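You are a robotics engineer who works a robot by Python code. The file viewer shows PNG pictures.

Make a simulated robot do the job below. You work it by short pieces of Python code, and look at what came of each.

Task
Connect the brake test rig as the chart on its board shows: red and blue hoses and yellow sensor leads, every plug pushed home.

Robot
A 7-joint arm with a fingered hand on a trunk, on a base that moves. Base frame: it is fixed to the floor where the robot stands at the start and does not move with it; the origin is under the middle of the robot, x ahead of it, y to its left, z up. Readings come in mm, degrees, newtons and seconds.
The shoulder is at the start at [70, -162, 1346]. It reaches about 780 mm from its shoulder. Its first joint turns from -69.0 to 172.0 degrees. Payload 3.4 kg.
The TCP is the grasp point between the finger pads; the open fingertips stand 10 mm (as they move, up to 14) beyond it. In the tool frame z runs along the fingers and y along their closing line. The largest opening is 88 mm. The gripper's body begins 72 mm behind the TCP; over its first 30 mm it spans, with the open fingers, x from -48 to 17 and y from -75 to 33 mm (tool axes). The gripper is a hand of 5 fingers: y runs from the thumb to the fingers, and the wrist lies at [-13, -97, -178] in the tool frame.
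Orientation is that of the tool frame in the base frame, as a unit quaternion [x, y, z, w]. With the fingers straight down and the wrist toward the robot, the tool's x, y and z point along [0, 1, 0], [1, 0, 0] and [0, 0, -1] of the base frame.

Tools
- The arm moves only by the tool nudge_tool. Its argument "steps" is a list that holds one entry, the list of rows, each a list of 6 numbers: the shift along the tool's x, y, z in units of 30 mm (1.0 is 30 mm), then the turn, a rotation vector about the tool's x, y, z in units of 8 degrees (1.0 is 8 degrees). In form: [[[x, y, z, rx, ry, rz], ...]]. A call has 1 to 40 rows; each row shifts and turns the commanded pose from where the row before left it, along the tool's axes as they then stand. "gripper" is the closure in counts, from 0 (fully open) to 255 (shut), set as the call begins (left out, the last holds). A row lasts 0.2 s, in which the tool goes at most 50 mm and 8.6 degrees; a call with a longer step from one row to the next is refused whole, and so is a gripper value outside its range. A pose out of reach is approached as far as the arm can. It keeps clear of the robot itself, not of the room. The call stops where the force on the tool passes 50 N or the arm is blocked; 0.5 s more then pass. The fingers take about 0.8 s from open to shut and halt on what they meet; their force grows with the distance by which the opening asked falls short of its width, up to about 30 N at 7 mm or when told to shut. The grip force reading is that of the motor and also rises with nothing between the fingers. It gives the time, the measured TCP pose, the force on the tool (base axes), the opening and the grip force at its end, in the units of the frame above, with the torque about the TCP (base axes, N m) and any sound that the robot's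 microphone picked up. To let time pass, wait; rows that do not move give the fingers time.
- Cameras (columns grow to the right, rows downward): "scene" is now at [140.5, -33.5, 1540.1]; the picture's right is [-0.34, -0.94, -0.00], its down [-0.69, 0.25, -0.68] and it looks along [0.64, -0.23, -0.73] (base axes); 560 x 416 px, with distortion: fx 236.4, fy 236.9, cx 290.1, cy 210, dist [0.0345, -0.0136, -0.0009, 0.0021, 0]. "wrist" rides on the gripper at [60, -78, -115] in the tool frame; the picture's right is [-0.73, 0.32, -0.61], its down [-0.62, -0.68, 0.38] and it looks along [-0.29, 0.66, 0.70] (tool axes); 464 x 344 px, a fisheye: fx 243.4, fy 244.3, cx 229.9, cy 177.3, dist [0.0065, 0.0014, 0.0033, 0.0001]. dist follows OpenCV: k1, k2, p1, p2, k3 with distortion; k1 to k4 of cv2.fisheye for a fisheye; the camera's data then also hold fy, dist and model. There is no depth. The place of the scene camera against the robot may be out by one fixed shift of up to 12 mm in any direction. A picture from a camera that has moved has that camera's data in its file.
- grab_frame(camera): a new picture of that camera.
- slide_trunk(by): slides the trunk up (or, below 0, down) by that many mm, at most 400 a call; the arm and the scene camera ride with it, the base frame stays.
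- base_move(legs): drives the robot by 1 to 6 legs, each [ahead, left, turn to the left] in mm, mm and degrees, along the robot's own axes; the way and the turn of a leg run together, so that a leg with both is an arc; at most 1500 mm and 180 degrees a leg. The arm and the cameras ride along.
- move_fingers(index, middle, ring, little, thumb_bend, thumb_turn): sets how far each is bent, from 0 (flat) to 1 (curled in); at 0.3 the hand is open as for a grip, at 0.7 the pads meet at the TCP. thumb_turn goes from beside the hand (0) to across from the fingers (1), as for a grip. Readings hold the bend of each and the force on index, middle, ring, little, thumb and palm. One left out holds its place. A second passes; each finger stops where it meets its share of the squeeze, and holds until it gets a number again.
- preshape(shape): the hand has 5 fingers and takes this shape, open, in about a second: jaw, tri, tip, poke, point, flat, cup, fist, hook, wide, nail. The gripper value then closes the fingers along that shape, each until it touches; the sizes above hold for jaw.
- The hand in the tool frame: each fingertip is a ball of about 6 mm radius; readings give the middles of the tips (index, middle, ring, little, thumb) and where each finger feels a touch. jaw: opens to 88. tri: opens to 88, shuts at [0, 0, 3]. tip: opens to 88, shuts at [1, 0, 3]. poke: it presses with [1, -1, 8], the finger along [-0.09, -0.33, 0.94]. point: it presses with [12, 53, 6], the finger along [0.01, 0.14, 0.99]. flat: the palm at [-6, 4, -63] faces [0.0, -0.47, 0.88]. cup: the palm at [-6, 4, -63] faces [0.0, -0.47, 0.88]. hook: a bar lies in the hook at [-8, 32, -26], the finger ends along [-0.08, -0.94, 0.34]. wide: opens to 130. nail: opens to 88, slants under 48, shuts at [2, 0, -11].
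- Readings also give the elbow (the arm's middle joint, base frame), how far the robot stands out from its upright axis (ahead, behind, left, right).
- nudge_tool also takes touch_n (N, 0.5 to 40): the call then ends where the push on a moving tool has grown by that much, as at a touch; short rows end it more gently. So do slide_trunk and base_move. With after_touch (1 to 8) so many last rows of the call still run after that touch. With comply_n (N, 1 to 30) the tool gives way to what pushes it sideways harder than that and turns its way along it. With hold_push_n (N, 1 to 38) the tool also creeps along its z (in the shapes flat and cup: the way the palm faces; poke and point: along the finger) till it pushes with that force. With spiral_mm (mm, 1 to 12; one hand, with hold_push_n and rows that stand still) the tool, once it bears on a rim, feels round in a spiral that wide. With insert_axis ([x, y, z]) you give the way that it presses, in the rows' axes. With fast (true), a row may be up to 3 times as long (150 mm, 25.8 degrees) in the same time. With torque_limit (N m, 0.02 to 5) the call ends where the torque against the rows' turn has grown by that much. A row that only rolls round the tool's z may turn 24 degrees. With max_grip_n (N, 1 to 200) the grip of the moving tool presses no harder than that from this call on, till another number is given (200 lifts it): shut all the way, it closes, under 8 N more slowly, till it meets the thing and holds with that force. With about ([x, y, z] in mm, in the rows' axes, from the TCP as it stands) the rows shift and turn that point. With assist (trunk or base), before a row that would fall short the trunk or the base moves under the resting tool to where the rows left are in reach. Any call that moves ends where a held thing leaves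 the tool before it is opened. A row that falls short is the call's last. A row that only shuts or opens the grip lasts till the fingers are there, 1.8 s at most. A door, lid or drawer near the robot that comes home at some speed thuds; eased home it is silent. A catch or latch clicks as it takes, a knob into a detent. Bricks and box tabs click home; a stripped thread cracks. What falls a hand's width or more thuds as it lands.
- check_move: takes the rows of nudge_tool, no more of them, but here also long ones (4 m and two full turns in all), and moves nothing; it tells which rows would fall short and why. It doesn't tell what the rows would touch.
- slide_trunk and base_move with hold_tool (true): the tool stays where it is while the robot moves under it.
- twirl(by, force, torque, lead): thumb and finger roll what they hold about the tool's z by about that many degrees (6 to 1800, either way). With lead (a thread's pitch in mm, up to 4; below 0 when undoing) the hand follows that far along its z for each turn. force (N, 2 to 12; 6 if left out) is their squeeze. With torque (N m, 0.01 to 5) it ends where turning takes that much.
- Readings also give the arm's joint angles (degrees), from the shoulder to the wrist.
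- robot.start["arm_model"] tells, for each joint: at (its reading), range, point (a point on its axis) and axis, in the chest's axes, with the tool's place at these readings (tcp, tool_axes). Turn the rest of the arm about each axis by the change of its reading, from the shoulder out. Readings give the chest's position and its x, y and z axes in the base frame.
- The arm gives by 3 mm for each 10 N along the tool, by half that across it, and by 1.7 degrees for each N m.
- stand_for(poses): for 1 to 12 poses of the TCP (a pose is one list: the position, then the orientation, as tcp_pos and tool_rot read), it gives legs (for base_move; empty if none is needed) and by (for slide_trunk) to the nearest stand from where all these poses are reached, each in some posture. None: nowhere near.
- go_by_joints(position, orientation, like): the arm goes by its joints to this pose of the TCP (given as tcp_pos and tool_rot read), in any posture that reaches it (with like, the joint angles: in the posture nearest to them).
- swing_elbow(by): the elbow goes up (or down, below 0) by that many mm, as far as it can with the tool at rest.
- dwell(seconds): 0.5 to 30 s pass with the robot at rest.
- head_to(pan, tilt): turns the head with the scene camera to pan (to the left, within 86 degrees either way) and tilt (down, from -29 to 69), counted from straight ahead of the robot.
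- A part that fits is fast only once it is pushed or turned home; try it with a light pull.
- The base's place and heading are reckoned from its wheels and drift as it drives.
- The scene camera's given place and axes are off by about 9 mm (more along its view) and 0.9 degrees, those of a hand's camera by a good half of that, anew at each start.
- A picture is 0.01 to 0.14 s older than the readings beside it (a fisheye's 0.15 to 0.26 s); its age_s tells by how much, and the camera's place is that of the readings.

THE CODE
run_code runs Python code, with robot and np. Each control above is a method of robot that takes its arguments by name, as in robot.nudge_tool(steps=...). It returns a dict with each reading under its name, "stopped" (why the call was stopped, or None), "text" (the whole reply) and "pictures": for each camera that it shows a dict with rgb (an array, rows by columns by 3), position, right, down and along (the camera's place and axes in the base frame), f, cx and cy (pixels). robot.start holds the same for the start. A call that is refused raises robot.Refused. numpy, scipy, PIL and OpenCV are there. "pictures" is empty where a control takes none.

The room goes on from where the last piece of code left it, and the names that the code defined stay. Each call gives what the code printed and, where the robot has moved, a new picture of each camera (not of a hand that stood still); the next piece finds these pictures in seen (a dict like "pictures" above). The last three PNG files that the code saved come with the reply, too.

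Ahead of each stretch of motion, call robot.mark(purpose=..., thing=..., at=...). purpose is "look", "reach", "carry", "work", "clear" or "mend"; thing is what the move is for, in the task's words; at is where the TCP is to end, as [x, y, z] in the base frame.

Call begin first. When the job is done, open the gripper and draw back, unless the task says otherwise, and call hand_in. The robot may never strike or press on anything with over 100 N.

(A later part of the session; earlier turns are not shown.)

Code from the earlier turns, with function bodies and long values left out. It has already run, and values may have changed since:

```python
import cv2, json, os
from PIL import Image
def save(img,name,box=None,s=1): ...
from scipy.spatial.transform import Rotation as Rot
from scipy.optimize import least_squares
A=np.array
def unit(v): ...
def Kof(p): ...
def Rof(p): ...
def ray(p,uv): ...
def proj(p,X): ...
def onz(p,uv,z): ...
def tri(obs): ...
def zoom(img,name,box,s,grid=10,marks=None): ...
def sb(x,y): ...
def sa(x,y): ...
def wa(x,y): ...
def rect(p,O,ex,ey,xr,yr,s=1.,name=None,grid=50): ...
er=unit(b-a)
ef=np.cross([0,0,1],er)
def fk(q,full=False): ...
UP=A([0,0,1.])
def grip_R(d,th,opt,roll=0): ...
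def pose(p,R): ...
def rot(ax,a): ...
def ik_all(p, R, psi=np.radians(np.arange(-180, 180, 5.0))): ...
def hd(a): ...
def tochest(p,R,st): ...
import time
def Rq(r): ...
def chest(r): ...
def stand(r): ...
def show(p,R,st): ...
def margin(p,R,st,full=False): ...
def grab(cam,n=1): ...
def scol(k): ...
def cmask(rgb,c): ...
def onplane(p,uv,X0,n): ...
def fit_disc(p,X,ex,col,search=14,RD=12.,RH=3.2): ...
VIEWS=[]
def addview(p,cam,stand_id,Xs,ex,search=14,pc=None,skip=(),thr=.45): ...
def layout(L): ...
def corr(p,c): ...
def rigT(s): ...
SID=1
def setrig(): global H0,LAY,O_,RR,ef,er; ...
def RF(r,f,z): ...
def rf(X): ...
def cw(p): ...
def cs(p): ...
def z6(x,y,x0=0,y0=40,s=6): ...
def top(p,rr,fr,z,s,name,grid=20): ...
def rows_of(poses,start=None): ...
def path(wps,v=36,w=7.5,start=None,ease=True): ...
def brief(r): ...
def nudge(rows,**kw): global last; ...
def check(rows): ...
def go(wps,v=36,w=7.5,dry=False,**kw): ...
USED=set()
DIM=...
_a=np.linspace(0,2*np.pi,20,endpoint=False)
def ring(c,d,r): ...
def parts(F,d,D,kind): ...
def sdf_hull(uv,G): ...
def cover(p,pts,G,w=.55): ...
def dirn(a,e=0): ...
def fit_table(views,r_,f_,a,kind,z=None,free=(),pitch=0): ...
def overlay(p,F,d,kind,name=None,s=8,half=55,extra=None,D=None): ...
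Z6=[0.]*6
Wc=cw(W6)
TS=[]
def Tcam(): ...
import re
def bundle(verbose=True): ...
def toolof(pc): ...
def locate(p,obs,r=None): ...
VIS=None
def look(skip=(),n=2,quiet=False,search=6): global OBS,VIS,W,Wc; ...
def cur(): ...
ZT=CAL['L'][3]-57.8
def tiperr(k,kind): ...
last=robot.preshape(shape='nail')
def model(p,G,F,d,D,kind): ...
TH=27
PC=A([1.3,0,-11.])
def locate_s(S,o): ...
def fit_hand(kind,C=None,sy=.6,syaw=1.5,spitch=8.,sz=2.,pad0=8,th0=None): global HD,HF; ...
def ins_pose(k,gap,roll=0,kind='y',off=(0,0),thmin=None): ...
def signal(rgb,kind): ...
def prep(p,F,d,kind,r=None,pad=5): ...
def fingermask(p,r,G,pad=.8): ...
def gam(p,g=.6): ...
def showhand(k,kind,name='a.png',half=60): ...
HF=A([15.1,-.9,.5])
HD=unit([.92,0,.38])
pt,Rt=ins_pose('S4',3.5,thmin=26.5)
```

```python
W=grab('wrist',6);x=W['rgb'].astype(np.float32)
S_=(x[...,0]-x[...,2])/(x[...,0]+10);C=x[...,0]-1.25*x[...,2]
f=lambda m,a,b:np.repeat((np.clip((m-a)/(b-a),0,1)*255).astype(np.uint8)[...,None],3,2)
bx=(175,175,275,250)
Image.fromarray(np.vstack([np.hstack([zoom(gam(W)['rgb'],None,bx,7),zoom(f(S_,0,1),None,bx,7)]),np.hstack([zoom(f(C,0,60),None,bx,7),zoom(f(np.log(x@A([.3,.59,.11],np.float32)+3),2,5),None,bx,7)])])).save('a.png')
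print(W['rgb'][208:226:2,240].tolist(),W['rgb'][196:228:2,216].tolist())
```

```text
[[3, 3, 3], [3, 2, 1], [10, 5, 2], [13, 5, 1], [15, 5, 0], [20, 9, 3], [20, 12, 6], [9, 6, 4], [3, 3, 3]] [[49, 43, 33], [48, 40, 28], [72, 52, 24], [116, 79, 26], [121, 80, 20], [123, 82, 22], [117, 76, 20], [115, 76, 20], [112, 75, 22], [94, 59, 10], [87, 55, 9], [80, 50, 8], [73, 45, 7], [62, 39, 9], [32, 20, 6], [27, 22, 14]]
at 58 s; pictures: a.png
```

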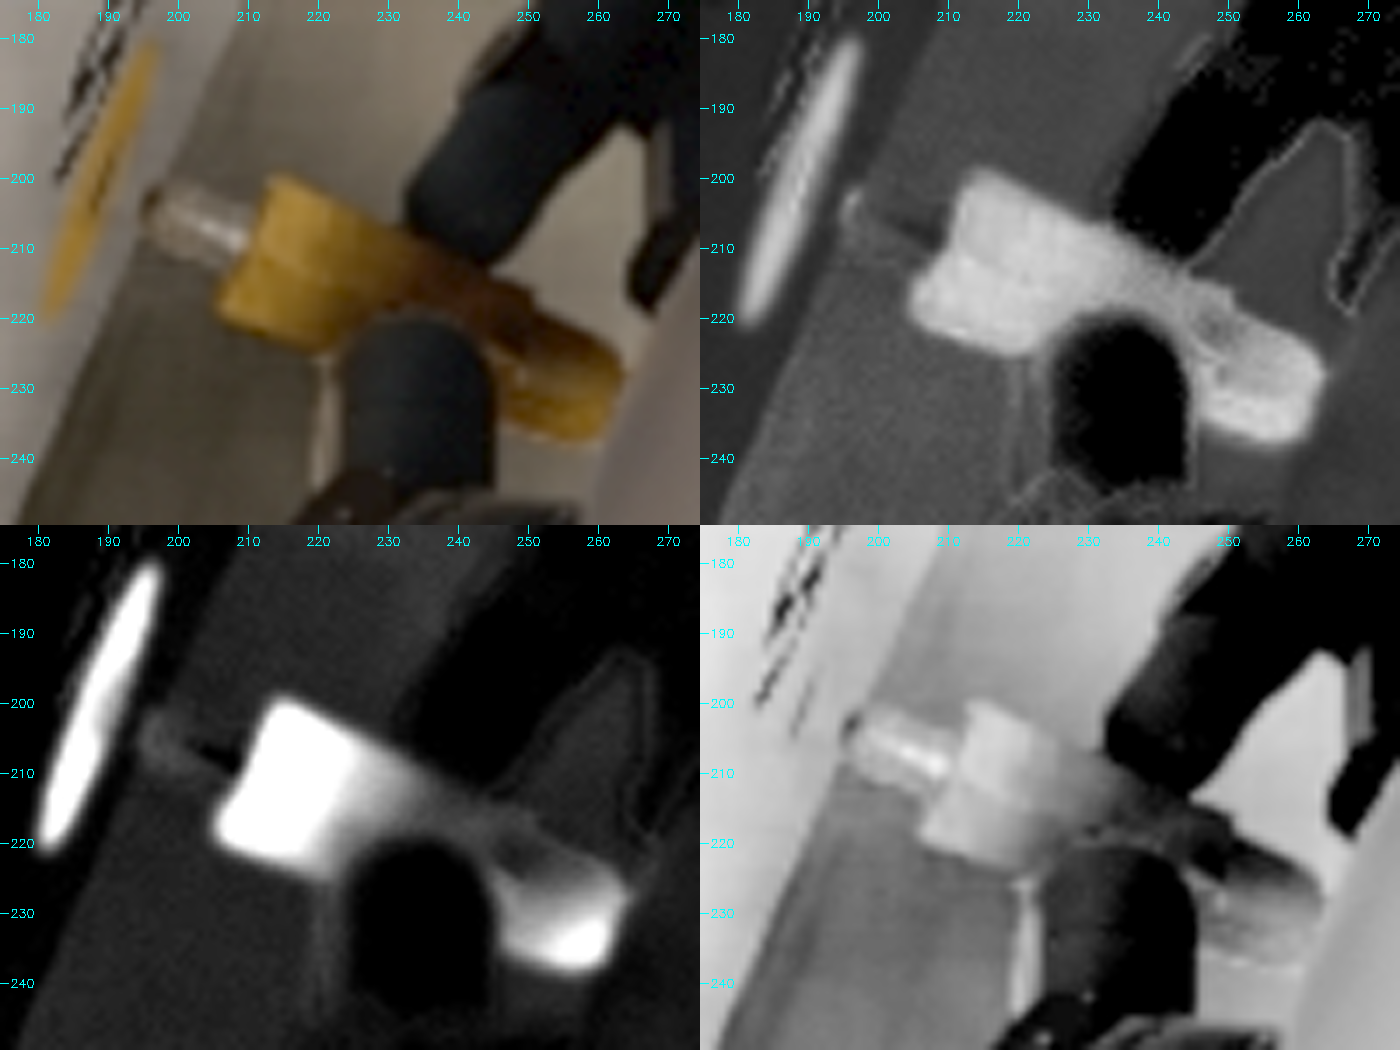

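```python
def signal(rgb,kind):
    x=rgb.astype(np.float32);R,G,B=x[...,0],x[...,1],x[...,2]
    s=(R-B)/(R+4)
    if kind!='y': s=np.minimum(s,2.4*(G-B)/(R+4))
    return s
def prep(p,F,d,kind,r=None,pad=5):
    pt=parts(F,d,DIM[kind],kind);uv=proj(p,np.vstack([pt['body'],pt['boot'],pt['cone']] if kind=='y' else [pt['body']]));H,W_=p['rgb'].shape[:2]
    x0,y0=np.maximum(np.floor(uv.min(0)-pad-2).astype(int),0);x1,y1=np.minimum(np.ceil(uv.max(0)+pad+3).astype(int),[W_,H])
    gu,gv=np.meshgrid(np.arange(x0,x1),np.arange(y0,y1));G=np.c_[gu.ravel(),gv.ravel()].astype(float)
    sel=sdf_hull(uv,G)<pad
    if kind=='y':
        a,b=proj(p,F),proj(p,F-d*31);sel&=(G-b)@(b-a)<0
    if r is not None: sel&=~fingermask(p,r,G)
    sel&=p['rgb'][G[:,1].astype(int),G[:,0].astype(int)].max(1)>9
    G=G[sel];S=signal(p['rgb'],kind)[G[:,1].astype(int),G[:,0].astype(int)]
    hi=np.percentile(S,85);lo=.33 if hi>.65 else .28
    return G,np.clip((S-lo-.06)/(hi-lo-.1),0,1)
def fit_disc(p,X,ex,col,search=8,RD=12.,RH=3.2):
    n=np.cross(UP,ex);uv=proj(p,X);H,W_=p['rgb'].shape[:2]
    if (X-p['position'])@p['along']<20 or not(6<uv[0]<W_-6 and 6<uv[1]<H-6): return None
    cs_=proj(p,[X+ex*18*np.cos(t)+UP*18*np.sin(t) for t in _a]);x0,y0=np.floor(cs_.min(0)-search-3).astype(int);x1,y1=np.ceil(cs_.max(0)+search+4).astype(int)
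    x0=max(x0,0);y0=max(y0,0);x1=min(x1,W_);y1=min(y1,H);ss=3 if (x1-x0)*(y1-y0)<4000 else 1
    gu,gv=np.meshgrid((np.arange((x1-x0)*ss)+.5)/ss-.5+x0,(np.arange((y1-y0)*ss)+.5)/ss-.5+y0);G=np.c_[gu.ravel(),gv.ravel()]
    sd=[sdf_hull(proj(p,[X+ex*R_*np.cos(t)+UP*R_*np.sin(t) for t in np.linspace(0,2*np.pi,40,endpoint=False)]),G).reshape(gu.shape).astype(np.float32) for R_ in(RD,RH)]
    Ms=[cv2.GaussianBlur(np.clip(.5-s*ss,0,1),(0,0),.65*ss) for s in sd]
    yy,xx=np.mgrid[y0:y1,x0:x1].astype(np.float32)
    from scipy.ndimage import map_coordinates as mc
    at=lambda M,v,sel:mc(M,[(yy[sel]-v[1]-y0+.5)*ss-.5,(xx[sel]-v[0]-x0+.5)*ss-.5],order=1,mode='nearest')
    al=np.ones(yy.shape,bool);m=cmask(p['rgb'][y0:y1,x0:x1],col).astype(np.float32);s0=at(sd[0],(0,0),al).reshape(yy.shape);h0=at(sd[1],(0,0),al).reshape(yy.shape)
    T=((s0<0)&(h0>0)).astype(np.float32)
    if T.sum()<6: return None
    sc=cv2.matchTemplate(np.pad(m,search),(T-.7*((s0>.5)&(s0<3))).astype(np.float32),cv2.TM_CCORR)/T.sum();j=np.unravel_index(np.argmax(sc),sc.shape)
    if sc.max()<.45: return None
    v0=A([j[1]-search,j[0]-search],float);s1=at(sd[0],v0,al).reshape(yy.shape)
    up=unit(proj(p,X+UP*5)-uv);sel=(s1<2.2)&~((s1>.8)&(np.stack([xx-uv[0]-v0[0],yy-uv[1]-v0[1]],-1)@up>.7*np.linalg.norm(proj(p,X+UP*RD)-uv)))
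    Y=(p['rgb'][y0:y1,x0:x1].astype(float)@([.2,.45,.35] if col=='y' else [.299,.587,.114]))[sel]
    if len(Y)<14: return None
    gx,gy=xx[sel]-xx[sel].mean(),yy[sel]-yy[sel].mean()
    def res(v):
        M=np.stack([np.ones(len(Y)),at(Ms[0],v,sel),at(Ms[1],v,sel)],1)
        return M@np.linalg.lstsq(M,Y,rcond=None)[0]-Y
    o=least_squares(lambda w:res(w-10),v0+10,diff_step=2e-3,max_nfev=15)
    return uv+o.x-10,float(np.std(o.fun)/np.std(Y)),float(sc.max())
def detect(pc,skip=(),search=8,thr=.45):
    out={}
    for k,v in LAY.items():
        if k in skip or k in USED: continue
        o=fit_disc(pc,RF(*v),er,scol(k),search)
        if o is not None and o[1]<thr: out[k]=o[0]
    return out
def look(skip=(),n=4,quiet=False,search=8):
    global W,Wc,VIS,OBS
    W=grab('wrist',n);P,R=A(last['tcp_pos']),Rq(last);TS.append((R.T@(W['position']-P),R.T@Rof(W)))
    Wc=locate(W,detect(cw(W),skip,search,.65),last);OBS=detect(Wc,skip,3,.42);Wc=locate(W,OBS,last)
    bad=[k for k,v in OBS.items() if np.linalg.norm(v-proj(Wc,RF(*LAY[k])))>.7]
    if bad: OBS={k:v for k,v in OBS.items() if k not in bad};Wc=locate(W,OBS,last)
    if VIEWS and VIEWS[-1].get('t')==last['time_s'] and VIEWS[-1]['cam']=='wrist': VIEWS.pop()
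    if -rf(Wc['position'])[1]>45: VIEWS.append(dict(p={k:v for k,v in W.items() if k!='rgb'},cam='wrist',st=SID,obs=OBS,t=last['time_s']))
    VIS=(last['time_s'],)+toolof(Wc)
    if not quiet: print('vis',rf(VIS[1]),'cam',rf(Wc['position']),{k:(v-proj(Wc,RF(*LAY[k]))).round(1).tolist() for k,v in OBS.items()},bad)
t0=time.time();look();print(time.time()-t0)
HF=A([15.6,-3.2,-.1]);HD=unit([.914,-.06,.405])
fit_hand('y',C=A([2,-1.8,-5.5]),syaw=5,spitch=3,sz=1);tiperr('S4','y');showhand('S4','y')
```

```text
vis [ 75.2 -26.9 911. ] cam [  -1.6  -18.9 1035.7] {'5': [0.0, 0.0], '6': [-0.0, 0.0]} []
1.50142502784729
in hand F [16.4 -3.3 -1.7] pitch 21.8 yaw -0.9 pinch [ 2.7 -3.1 -7.2] back 14.8 tip [24.8 -3.4  1.6] rms 0.15
tip-socket [-1.89, -3.81, 2.99] yaw -2.7 pitch 4.8
at 58 s; pictures: a.png
```

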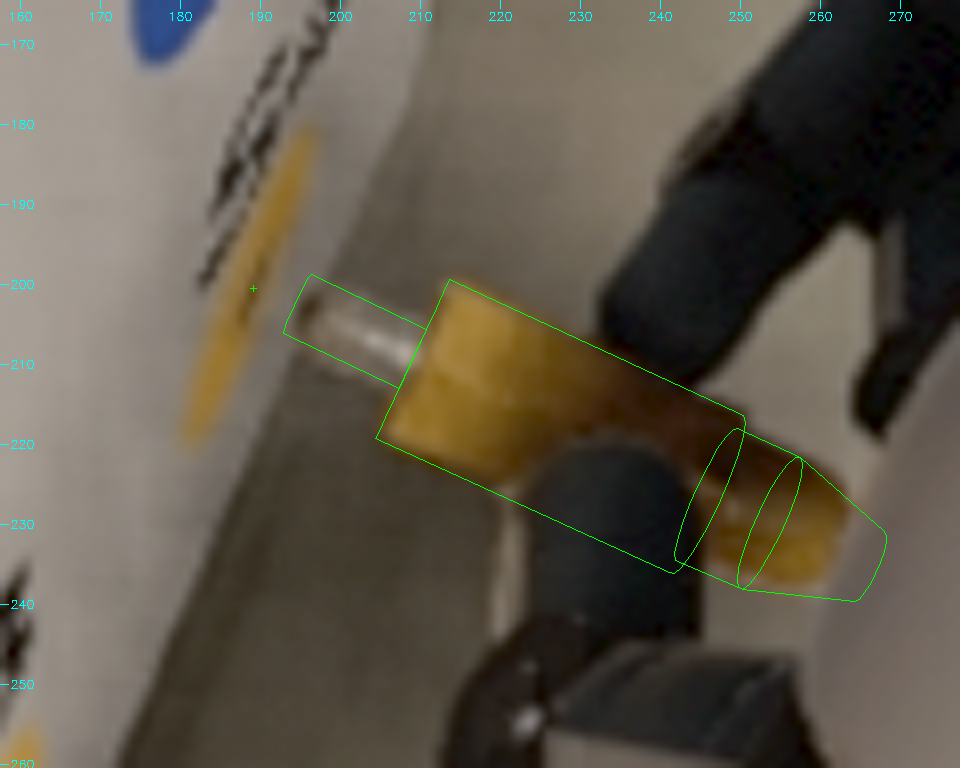

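```python
def model(p,G,F,d,D,kind,bl=0):
    pt=parts(F,d,D,kind);cv_=lambda k:1/(1+np.exp(np.clip((sdf_hull(proj(p,pt[k]),G)-bl)/.5,-30,30)))
    if kind=='y': return np.max([cv_(k) for k in('body','boot','cone')],0)
    return cv_('body')*(1-(np.maximum(cover(p,pt['boot'],G),cover(p,pt['cone'],G)) if (p['position']-F+d*D['Lb'])@d<0 else 0))
def touches(r):
    m=re.search(r'touch: (\[.*\])',r['text'])
    return eval(m.group(1).replace('-,','None,').replace('-]','None]')) if m else [None]*5
def fit_hand(kind,C=None,sy=.4,syaw=3,spitch=4.,sz=2.5,pad0=8,th0=None):
    global HF,HD
    P,R=cur();D=DIM[kind];t0=np.degrees(np.arctan2(HD[2],HD[0]));th0=th0 or t0
    def un(x):
        t,y=np.radians(x[3]),np.radians(x[4]);dd=A([np.cos(t)*np.cos(y),np.sin(y),np.sin(t)*np.cos(y)]);return x[:3],dd
    x=np.r_[HF,t0,np.degrees(np.arcsin(HD[1])),.4]
    if C is None:
        t=touches(last);ys=[(last['fingertips'][0][1]+last['fingertips'][4][1])/2]+([(t[0][1]+t[4][1])/2] if t[0] and t[4] else [])
        C=A([2,np.mean(ys),-7.])
    u0=unit(np.cross([0,1,0],HD))
    for pad in(pad0,4):
        f_,d_=un(x);G,s=prep(Wc,P+R@f_,R@d_,kind,last,pad)
        def res(x):
            f_,d_=un(x);c=f_+d_*((C-f_)@d_)
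            return np.r_[(model(Wc,G,P+R@f_,R@d_,D,kind,x[5])-s)/.5,(c[1]-C[1])/sy,((c-C)@u0)/sz,x[4]/syaw,(x[3]-th0)/spitch,(x[5]-.4)/.5]
        o=least_squares(res,x,loss='soft_l1',f_scale=1.5,max_nfev=40);x=o.x
    HF,HD=un(x);c=HF+HD*((C-HF)@HD)
    print('in hand F',HF,'pitch %.1f yaw %.1f'%(x[3],x[4]),'pinch',c,'back %.1f'%((HF-c)@HD),'tip',HF+HD*D['Lp'],'bl %.1f rms %.2f'%(x[5],np.std(o.fun)*.5))
fit_hand('y');e=tiperr('S4','y');P,R=cur()
robot.mark(purpose='work',thing='yellow sensor lead plug into S4',at=(P+ef*13).tolist())
p1=P-er*e[0]-UP*e[2]+ef*1.5
nudge(rows_of([(p1,R)]+[(p1+ef*1.2*i,R) for i in range(1,11)]),touch_n=3,gripper=255,max_grip_n=28)
look();fit_hand('y');tiperr('S4','y');showhand('S4','y')
```

```text
in hand F [15.3 -1.8  0.2] pitch 21.5 yaw -0.2 pinch [ 1.3 -1.8 -5.3] back 15.0 tip [23.7 -1.9  3.5] bl 0.6 rms 0.15
tip-socket [-0.31, -4.05, 0.8] yaw -3.4 pitch 5.0
t 59.8 tcp [ 75.2 -25.6 910.8] F [-0.2 -2.2 -0.5] w 4.1 ff [19.2, 0.1, 0.0, 0.1, 17.7, 0.0] tips [3.5, 7.5, -9.8] [1.7, -10.6, -10.6] q [18, 10, 25, 65, -40, -64, 108] el [ -54. -368. 1115.] zc 1390.6 | stopped in row 5: the force on the tool changed by as much as was asked; the commanded pose now lies on the row's line, as far along as the tool got ['touch: [[-1.7, 4.6, -5.1], -, -, -, [-1.0, -7.8, -6.3]]', "joints allow a turn about the tool's z of: [90.0, -200.0]", "stopped in row 5: the force on the tool changed by as much as was asked; the commanded pose now lies on the row's line, as far along as the tool got"]
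vis [ 75.8 -23.8 910.7] cam [  -1.   -15.9 1035.3] {'5': [0.0, 0.0], '6': [-0.0, 0.0]} []
in hand F [14.  -2.4  3.6] pitch 22.9 yaw -2.5 pinch [ 0.  -1.7 -2.3] back 15.2 tip [22.3 -2.8  7.1] bl 1.1 rms 0.16
tip-socket [-0.53, -0.6, -3.34] yaw -1.0 pitch 3.6
at 60 s; pictures: scene, wrist, a.png
```

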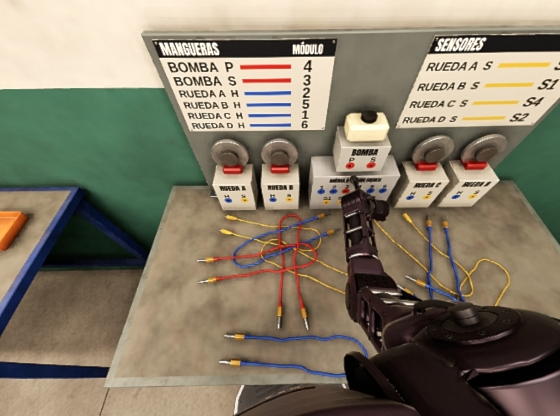

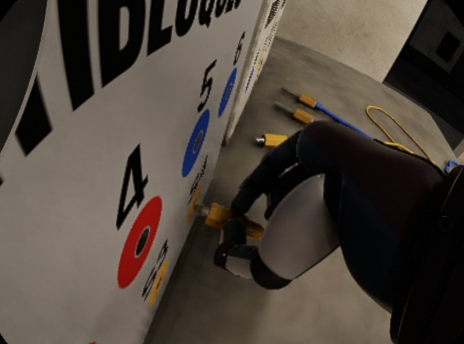

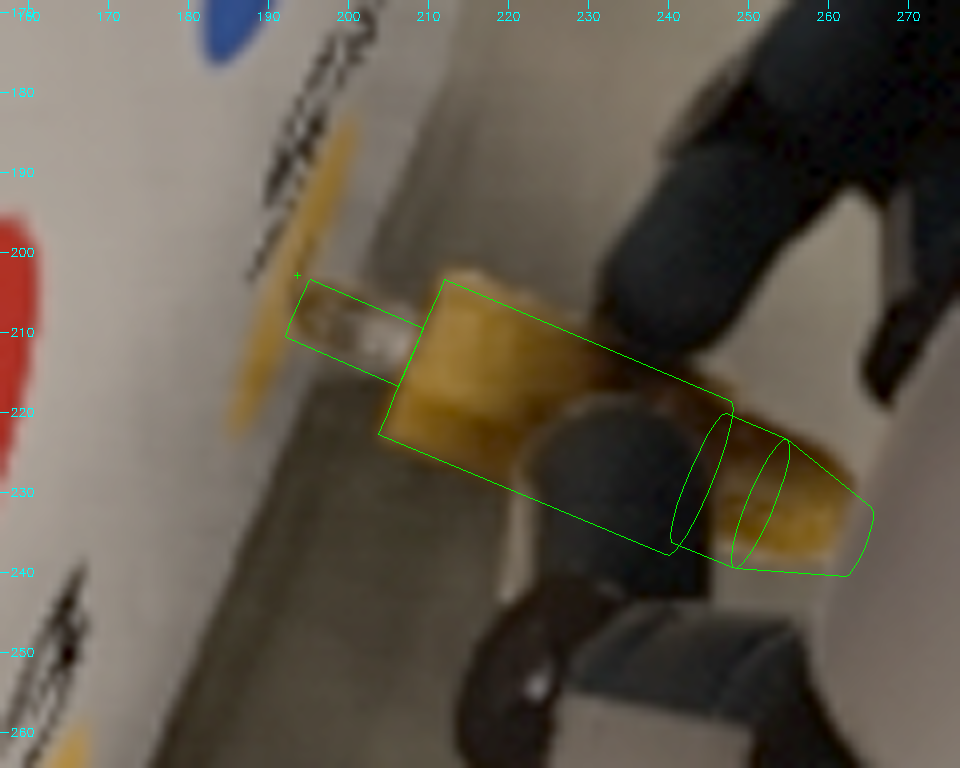

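```python
print(last['wrist_torque'],last['ft_force'],last['grasp_force'])
Wp=W;look(n=6);fit_hand('y');e=tiperr('S4','y')
bx=(180,185,270,250)
Image.fromarray(np.hstack([zoom(gam(Wp)['rgb'],None,bx,8),zoom(gam(W)['rgb'],None,bx,8)])).save('a.png')
```

```text
[0.02, -0.01, 0.02] [-2.0, 1.0, -0.5] 21.5
vis [ 75.5 -24.1 910.5] cam [  -1.4  -16.2 1035. ] {'5': [0.0, -0.0], '6': [-0.0, 0.0]} []
in hand F [14.  -1.8  4. ] pitch 21.6 yaw -0.2 pinch [-0.1 -1.8 -1.7] back 15.2 tip [22.4 -1.9  7.3] bl 1.4 rms 0.14
tip-socket [0.04, -0.7, -3.61] yaw -3.3 pitch 5.0
at 63 s; pictures: a.png
```

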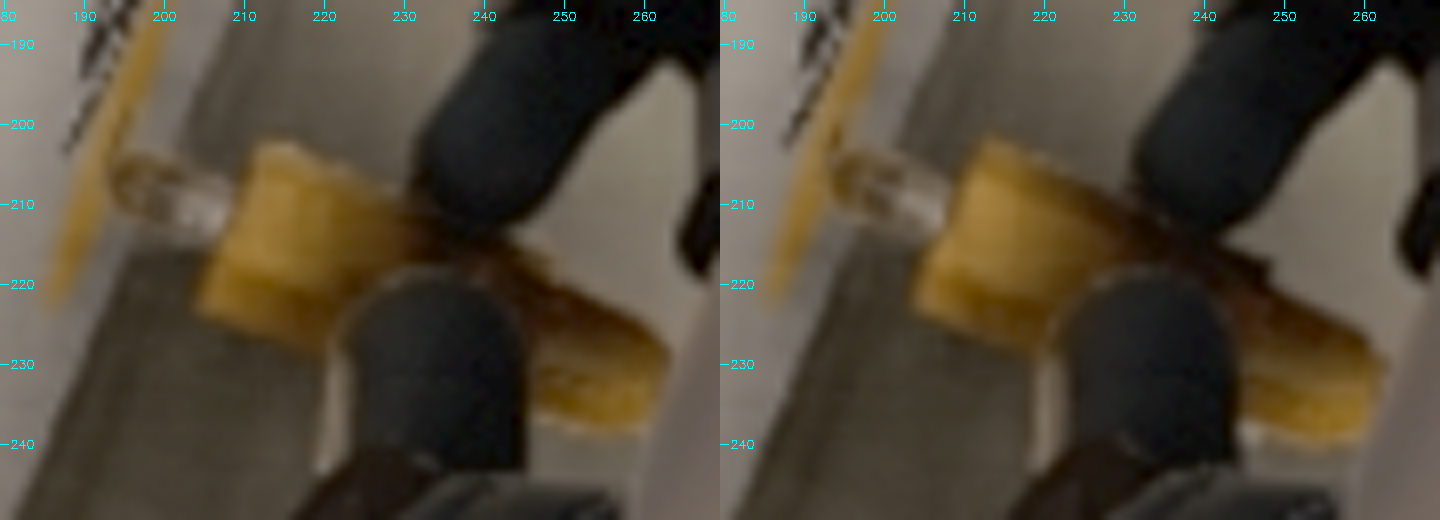

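```python
P,R=cur();pt,Rt=ins_pose('S4',2.2,thmin=26.5)
robot.mark(purpose='work',thing='yellow sensor lead plug into S4',at=(pt+ef*11).tolist())
nudge(rows_of([(P-ef*2,R),(pt,Rt),(pt,Rt)]+[(pt+ef*1.2*i,Rt) for i in range(1,12)]),touch_n=5)
print(last['wrist_torque'])
look();fit_hand('y');tiperr('S4','y');showhand('S4','y')
```

```text
t 65.6 tcp [ 76.5 -21.3 913.3] F [-0.5 -3.3  0.3] w 1.8 ff [23.7, 0.0, 0.0, 0.0, 24.3, 0.0] tips [2.2, 7.5, -9.0] [1.0, -11.8, -9.2] q [17, 11, 24, 66, -37, -63, 105] el [ -48. -370. 1112.] zc 1390.6 | stopped in row 11: the force on the tool changed by as much as was asked; the commanded pose now lies on the row's line, as far along as the tool got ['touch: [[-1.3, 3.3, -5.0], -, -, -, [-1.8, -8.9, -3.6]]', "joints allow a turn about the tool's z of: [80.0, -180.0]", "stopped in row 11: the force on the tool changed by as much as was asked; the commanded pose now lies on the row's line, as far along as the tool got"]
[0.02, -0.04, 0.04]
vis [ 76.4 -19.7 915. ] cam [  -0.7  -16.2 1039.5] {'5': [0.1, -0.0], '6': [-0.0, 0.0]} []
in hand F [12.  -2.   3.2] pitch 20.8 yaw 2.6 pinch [-0.1 -2.6 -1.4] back 13.0 tip [20.5 -1.6  6.4] bl 1.4 rms 0.35
tip-socket [-0.15, 1.43, 0.69] yaw -2.8 pitch 5.8
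at 66 s; pictures: scene, wrist, a.png
```

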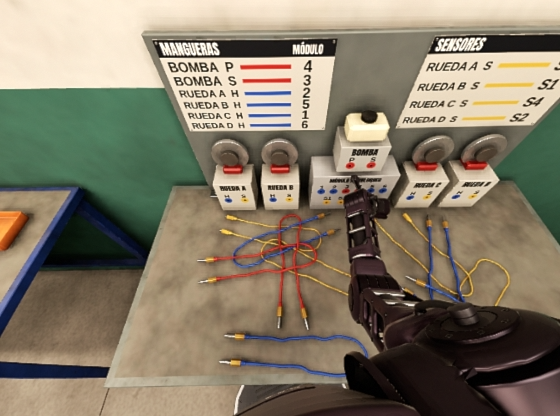

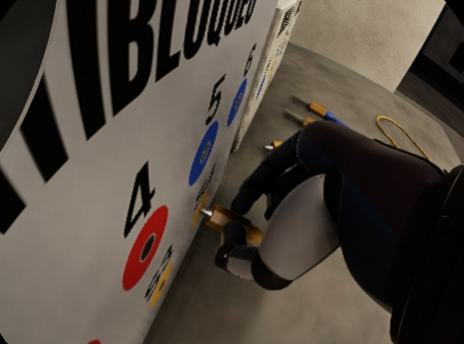

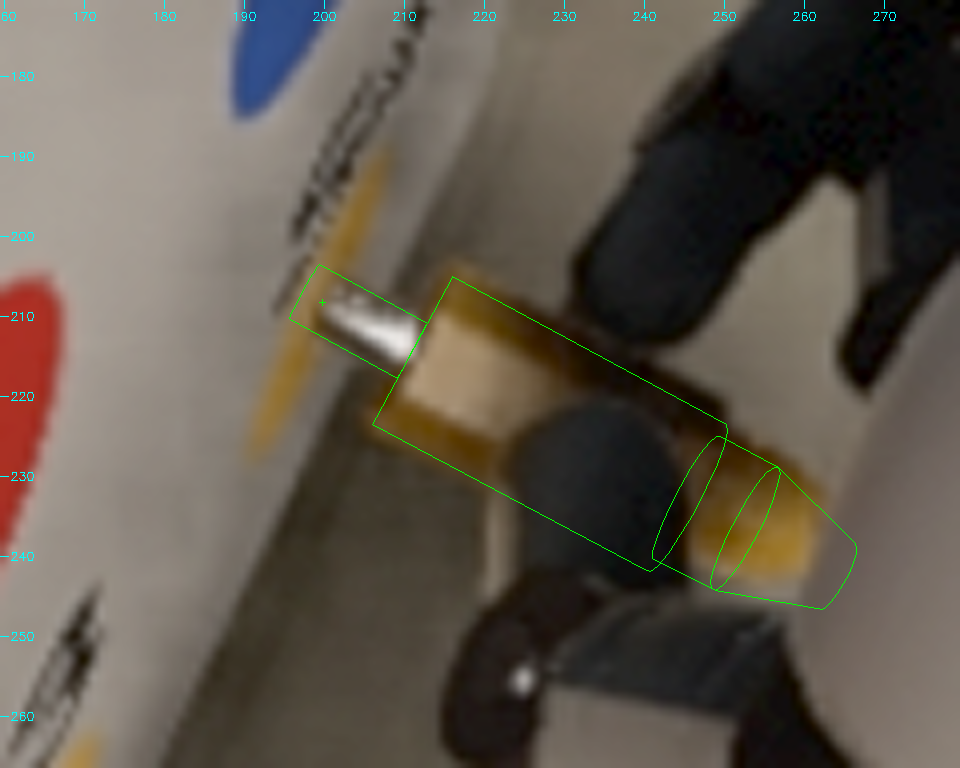

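```python
P,R=cur()
nudge([Z6]*5,hold_push_n=15,spiral_mm=2,insert_axis=(R.T@ef).tolist())
print(last['wrist_torque'])
look();fit_hand('y');tiperr('S4','y');showhand('S4','y')
```

```text
t 71.4 tcp [ 79.7 -19.1 917.1] F [ 0.2 -0.2 -0.2] w 0.1 ff [0.0, 0.0, 0.1, 0.0, 0.0, 0.0] tips [3.4, -0.2, -10.5] [4.9, 6.9, -22.0] q [17, 11, 25, 67, -37, -63, 104] el [ -49. -366. 1111.] zc 1390.6 | stopped in row 5: the held thing left the tool; the commanded pose is now the measured one ['mean force: [-3.59, 2.36, 0.04]', "joints allow a turn about the tool's z of: [80.0, -180.0]", 'the tool went since the first touch: [1.2, -1.6, 2.4]', 'stopped in row 5: the held thing left the tool; the commanded pose is now the measured one']
[0.02, 0.04, 0.01]
vis [ 77.2 -17.9 918. ] cam [  -0.   -14.3 1042.5] {'5': [0.1, -0.1], '6': [-0.1, 0.1]} []
Traceback (most recent call last):
  File "code53", line 5, in <module>
    look();fit_hand('y');tiperr('S4','y');showhand('S4','y')
           ~~~~~~~~^^^^^
  File "code50", line 16, in fit_hand
    t=touches(last);ys=[(last['fingertips'][0][1]+last['fingertips'][4][1])/2]+([(t[0][1]+t[4][1])/2] if t[0] and t[4] else [])
                                                                                                                  ~^^^
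IndexError: list index out of range
at 72 s; pictures: scene, wrist
```

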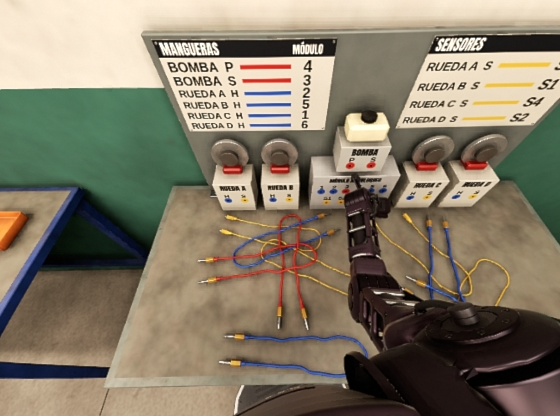

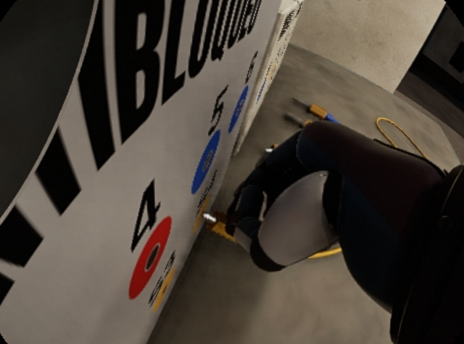

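```python
look(n=6);print(last['text'])
zoom(gam(W)['rgb'],'a.png',(170,170,290,270),10,10,marks=[proj(Wc,RF(*LAY['S4']))]);
```

```text
vis [ 77.2 -17.9 917.9] cam [  -0.1  -14.3 1042.4] {'5': [0.1, -0.1], '6': [-0.1, 0.1]} []
time_s: 71.4
tcp_pos: [841.3, -351.8, 917.1]
tool_rot: [0.956, -0.184, 0.225, 0.044]
ft_force: [-0.3, -0.1, -0.2]
mean force: [-3.59, 2.36, 0.04]
wrist_torque: [0.02, 0.04, 0.01]
width: 0.1
grasp_force: 27.9
shape: nail
bend: [0.77, 0.99, 1.0, 1.0, 1.0, 1.0]
finger forces: [0.0, 0.0, 0.1, 0.0, 0.0, 0.0]
fingertips: [[3.4, -0.2, -10.5], [-7.0, -3.2, -48.0], [-21.1, -3.8, -54.3], [-30.3, -5.3, -57.9], [4.9, 6.9, -22.0]]
joint angles: [17.3, 10.9, 24.8, 66.8, -37.2, -63.2, 104.0]
elbow: [566.1, -104.8, 1110.7]
joints allow a turn about the tool's z of: [80.0, -180.0]
the tool went since the first touch: [1.2, -1.6, 2.4]
trunk travel left (down, up): [-878.0, 62.0]
robot x, y, heading: [383.3, 127.1, -0.7]
stands out: [512.0, 261.0, 261.0, 510.0]
chest position: [381.8, 127.1, 1390.6]
chest axes: [[1.0, -0.0095, -0.0003], [0.0095, 1.0, 0.0018], [0.0003, -0.0018, 1.0]]
head pan, tilt: [-21.9, 55.0]
stopped in row 5: the held thing left the tool; the commanded pose is now the measured one
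at 74 s; pictures: a.png
```

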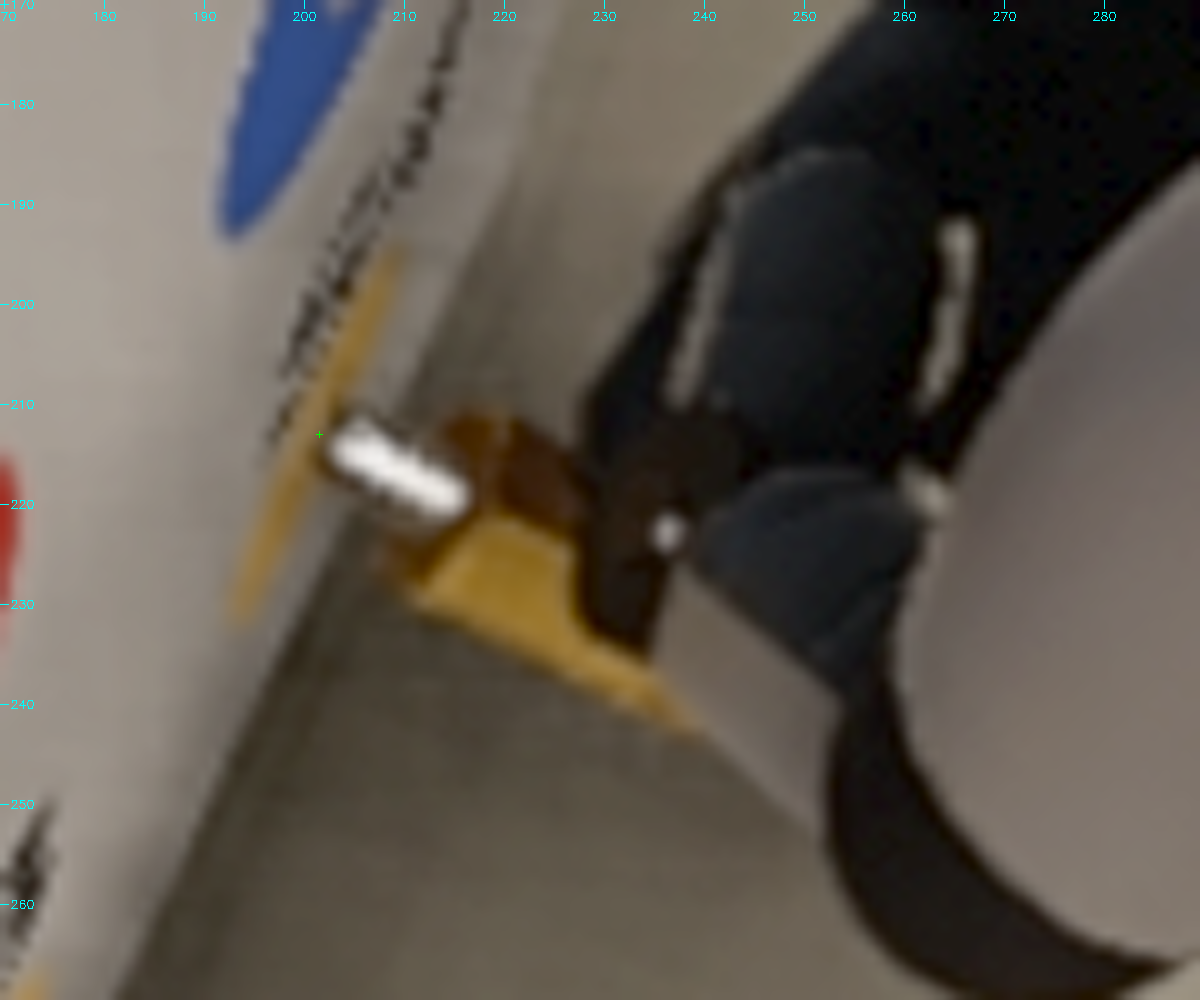

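```python
def touches(r):
    m=re.search(r'^touch: (\[.*\])',r['text'],re.M)
    return eval(m.group(1).replace('-,','None,').replace('-]','None]')) if m else [None]*5
gu,gv=np.meshgrid(np.arange(204,242),np.arange(205,248));G=np.c_[gu.ravel(),gv.ravel()].astype(float)
hand=A([(227,200),(227,229),(233,235),(243,244),(260,244),(260,200)],np.float32);pin=A([(202,208),(218,215),(216,223),(200,217)],np.float32)
G=G[[cv2.pointPolygonTest(hand,tuple(g),True)<-1 and cv2.pointPolygonTest(pin,tuple(g),True)<-1 for g in G]]
s=np.clip((signal(W['rgb'],'y')[G[:,1].astype(int),G[:,0].astype(int)]-.39)/.4,0,1);Xs=RF(*LAY['S4'])
for p0 in (10,25,40):
    def res(x):
        dd=dirn(x[0],x[1]);Fp=Xs+er*x[4]+UP*x[5]-dd*x[2];return np.r_[(model(Wc,G,Fp,dd,DIM['y'],'y',x[3])-s)/.4,(x[3]-1)/.3,x[4]/.3,x[5]/.3,(x[2]-8.7)/1]
    o=least_squares(res,[0,p0,8.7,1,0,0]);print(o.x,o.cost)
x=o.x;d=dirn(x[0],x[1]);F=Xs+er*x[4]+UP*x[5]-d*x[2];P,R=cur();print(R.T@(F-P),R.T@d,R.T@(F-d*15-P))
overlay(gam(Wc),F,d,'y','a.png')
S=grab('scene',3);c=proj(cs(S),P);zoom(gam(S,.8)['rgb'],'b.png',(c[0]-40,c[1]-35,c[0]+80,c[1]+75),9,10);
```

```text
[15.9 30.2 10.3  1.  -0.4 -0.3] 39.404233173536355
[15.9 30.2 10.3  1.  -0.4 -0.3] 39.40423317301274
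[15.9 30.2 10.3  1.  -0.4 -0.3] 39.40423320204187
[ 5.8 -0.2  9.2] [ 1.  -0.2 -0.1] [-8.7  3.4 10.4]
at 76 s; pictures: a.png, b.png
```

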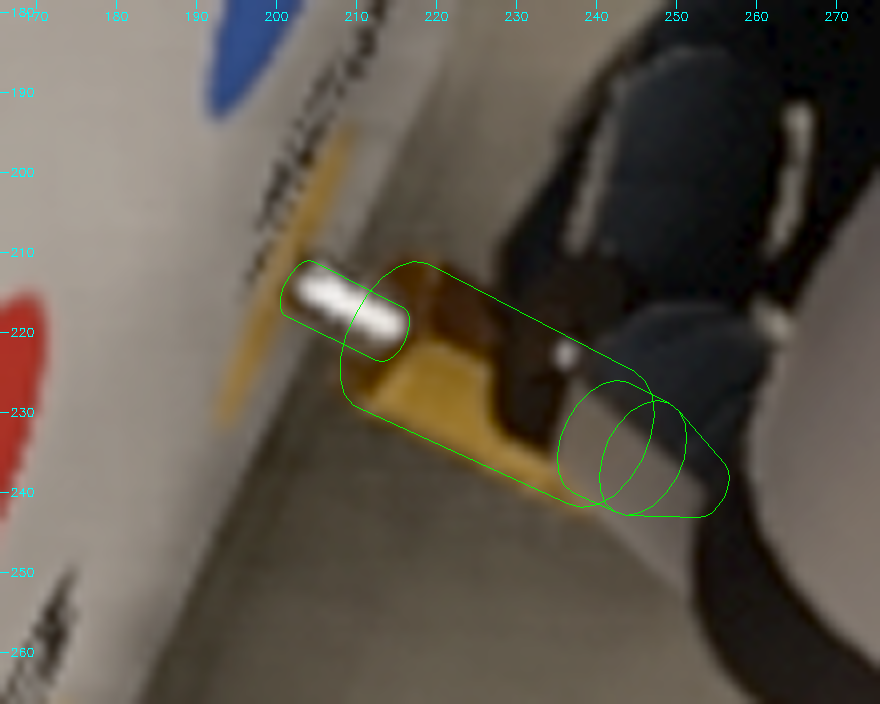

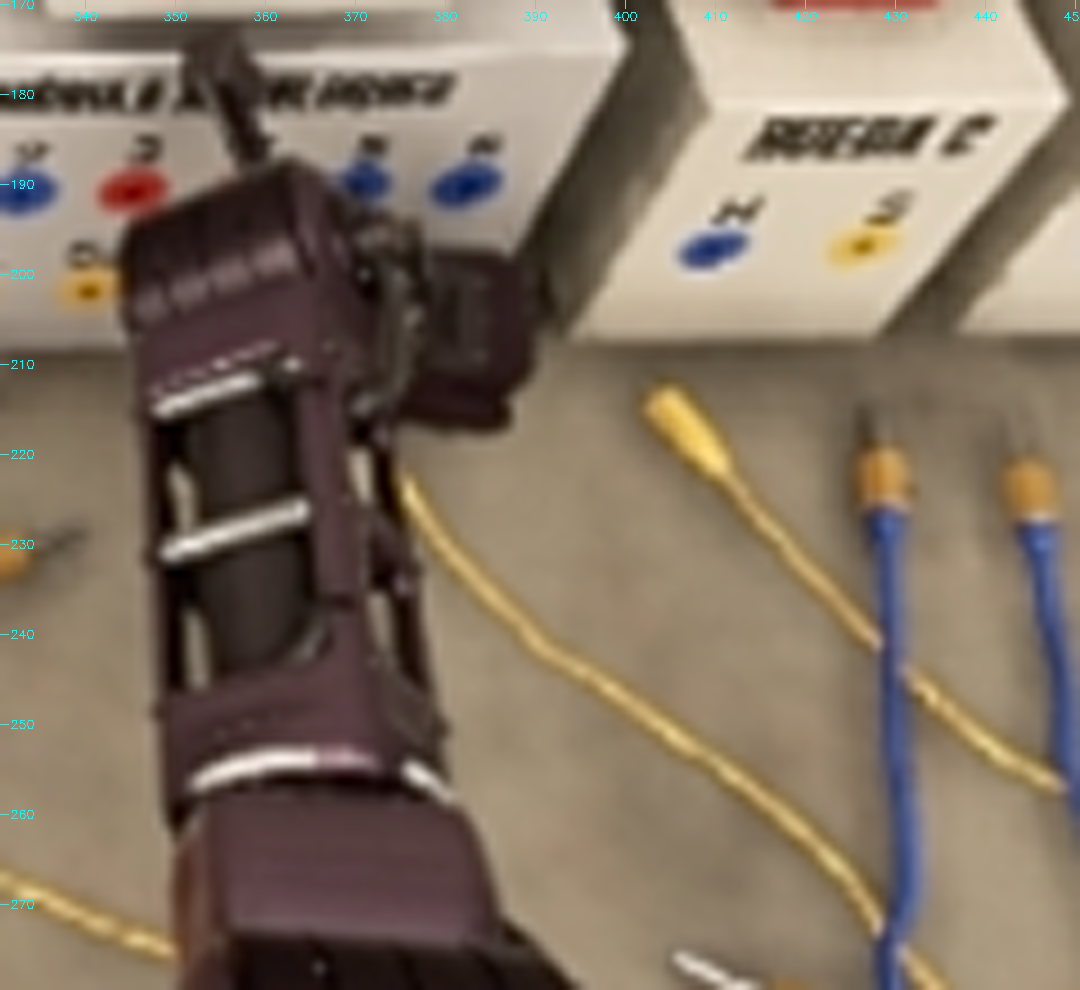

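```python
PCT=A([.6,0,3.])
Rg=grip_R(hd(13),27,'A');G0=F-d*15.5;gp=G0-Rg@PCT;print(rf(G0),rf(gp),rf(gp+Rg@[58.5,-76.5,-110.5]))
robot.mark(purpose='mend',thing='yellow sensor lead plug at S4',at=gp.tolist())
last=robot.preshape(shape='tip');brief(last)
look()
o=overlay(gam(Wc),F,d,'y','a.png')
```

```text
[ 80.8 -21.4 904.4] [ 81.2 -23.3 906.8] [   6.2  -38.6 1031.9]
t 76.6 tcp [ 79.5 -18.8 916.6] F [ 0.1 -0.4 -0.2] w 82.4 ff [0.1, 0.1, 0.0, 0.0, 0.0, 0.1] tips [0.1, 47.3, 2.5] [0.5, -46.4, 3.0] q [17, 11, 25, 67, -37, -63, 104] el [ -51. -368. 1115.] zc 1392.8 | None []
vis [ 77.8 -18.8 917.5] cam [   0.4  -15.1 1041.9] {'5': [0.0, -0.1], '6': [-0.0, 0.1]} []
at 77 s; pictures: scene, wrist, a.png
```

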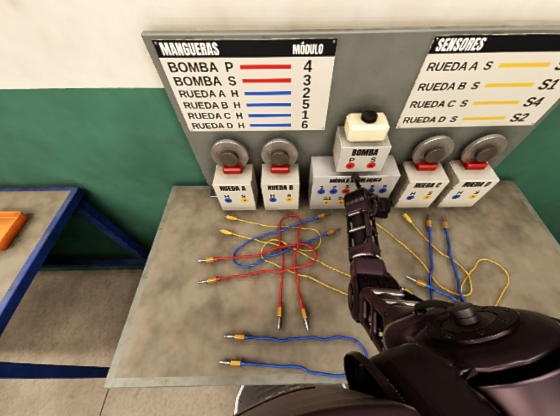

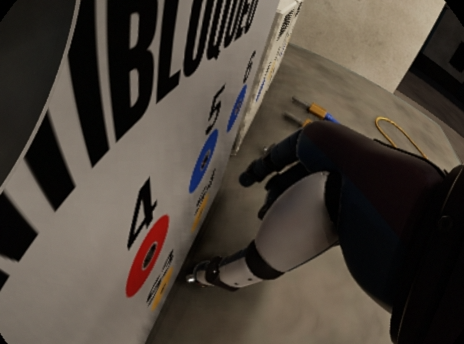

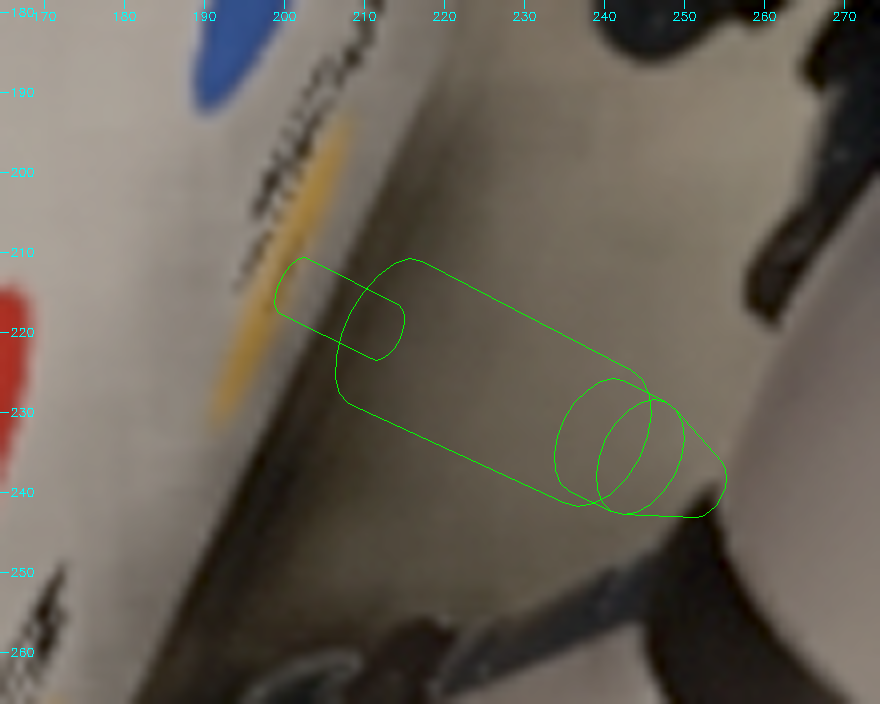

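```python
P,R=cur();TH=27
Rg=grip_R(hd(27),TH,'A');c2=RF(196,-39,ZT+6)-hd(27)*17;gp=c2-Rg@PC
robot.mark(purpose='reach',thing='yellow sensor lead (C S - S4), other plug',at=gp.tolist())
go([(P-ef*30+UP*18+er*8,R),(gp+UP*50-hd(27)*22,Rg)],v=26)
last=robot.preshape(shape='nail');brief(last)
look();zoom(gam(W,.8)['rgb'],'a.png',(0,60,300,300),4,20);
```

```text
t 78.8 tcp [213.7 -72.6 924.8] F [ 0.1 -0.1  0. ] w 87.2 ff [0.0, 0.0, 0.0, 0.0, 0.0, 0.0] tips [0.8, 48.9, 2.2] [-0.5, -49.6, 0.9] q [-8, 32, 29, 72, 12, -41, 69] el [  96. -445. 1137.] zc 1392.5 | None ["joints allow a turn about the tool's z of: [90.0, -80.0]"]
t 79.7 tcp [213.9 -72.6 924.4] F [ 1.3 -0.  -0.1] w 87.2 ff [0.0, 0.1, 0.0, 0.1, 0.0, 0.0] tips [0.8, 48.9, 2.2] [-0.5, -49.6, 0.9] q [-8, 32, 29, 72, 12, -41, 69] el [  90. -444. 1134.] zc 1392.5 | None []
vis [213.9 -72.6 924.8] cam [ 144.6 -105.6 1049.7] {'CH': [0.1, -0.0], 'CS': [-0.1, 0.2], 'DH': [0.0, -0.1], 'DS': [-0.0, 0.0]} []
at 80 s; pictures: scene, wrist, a.png
```

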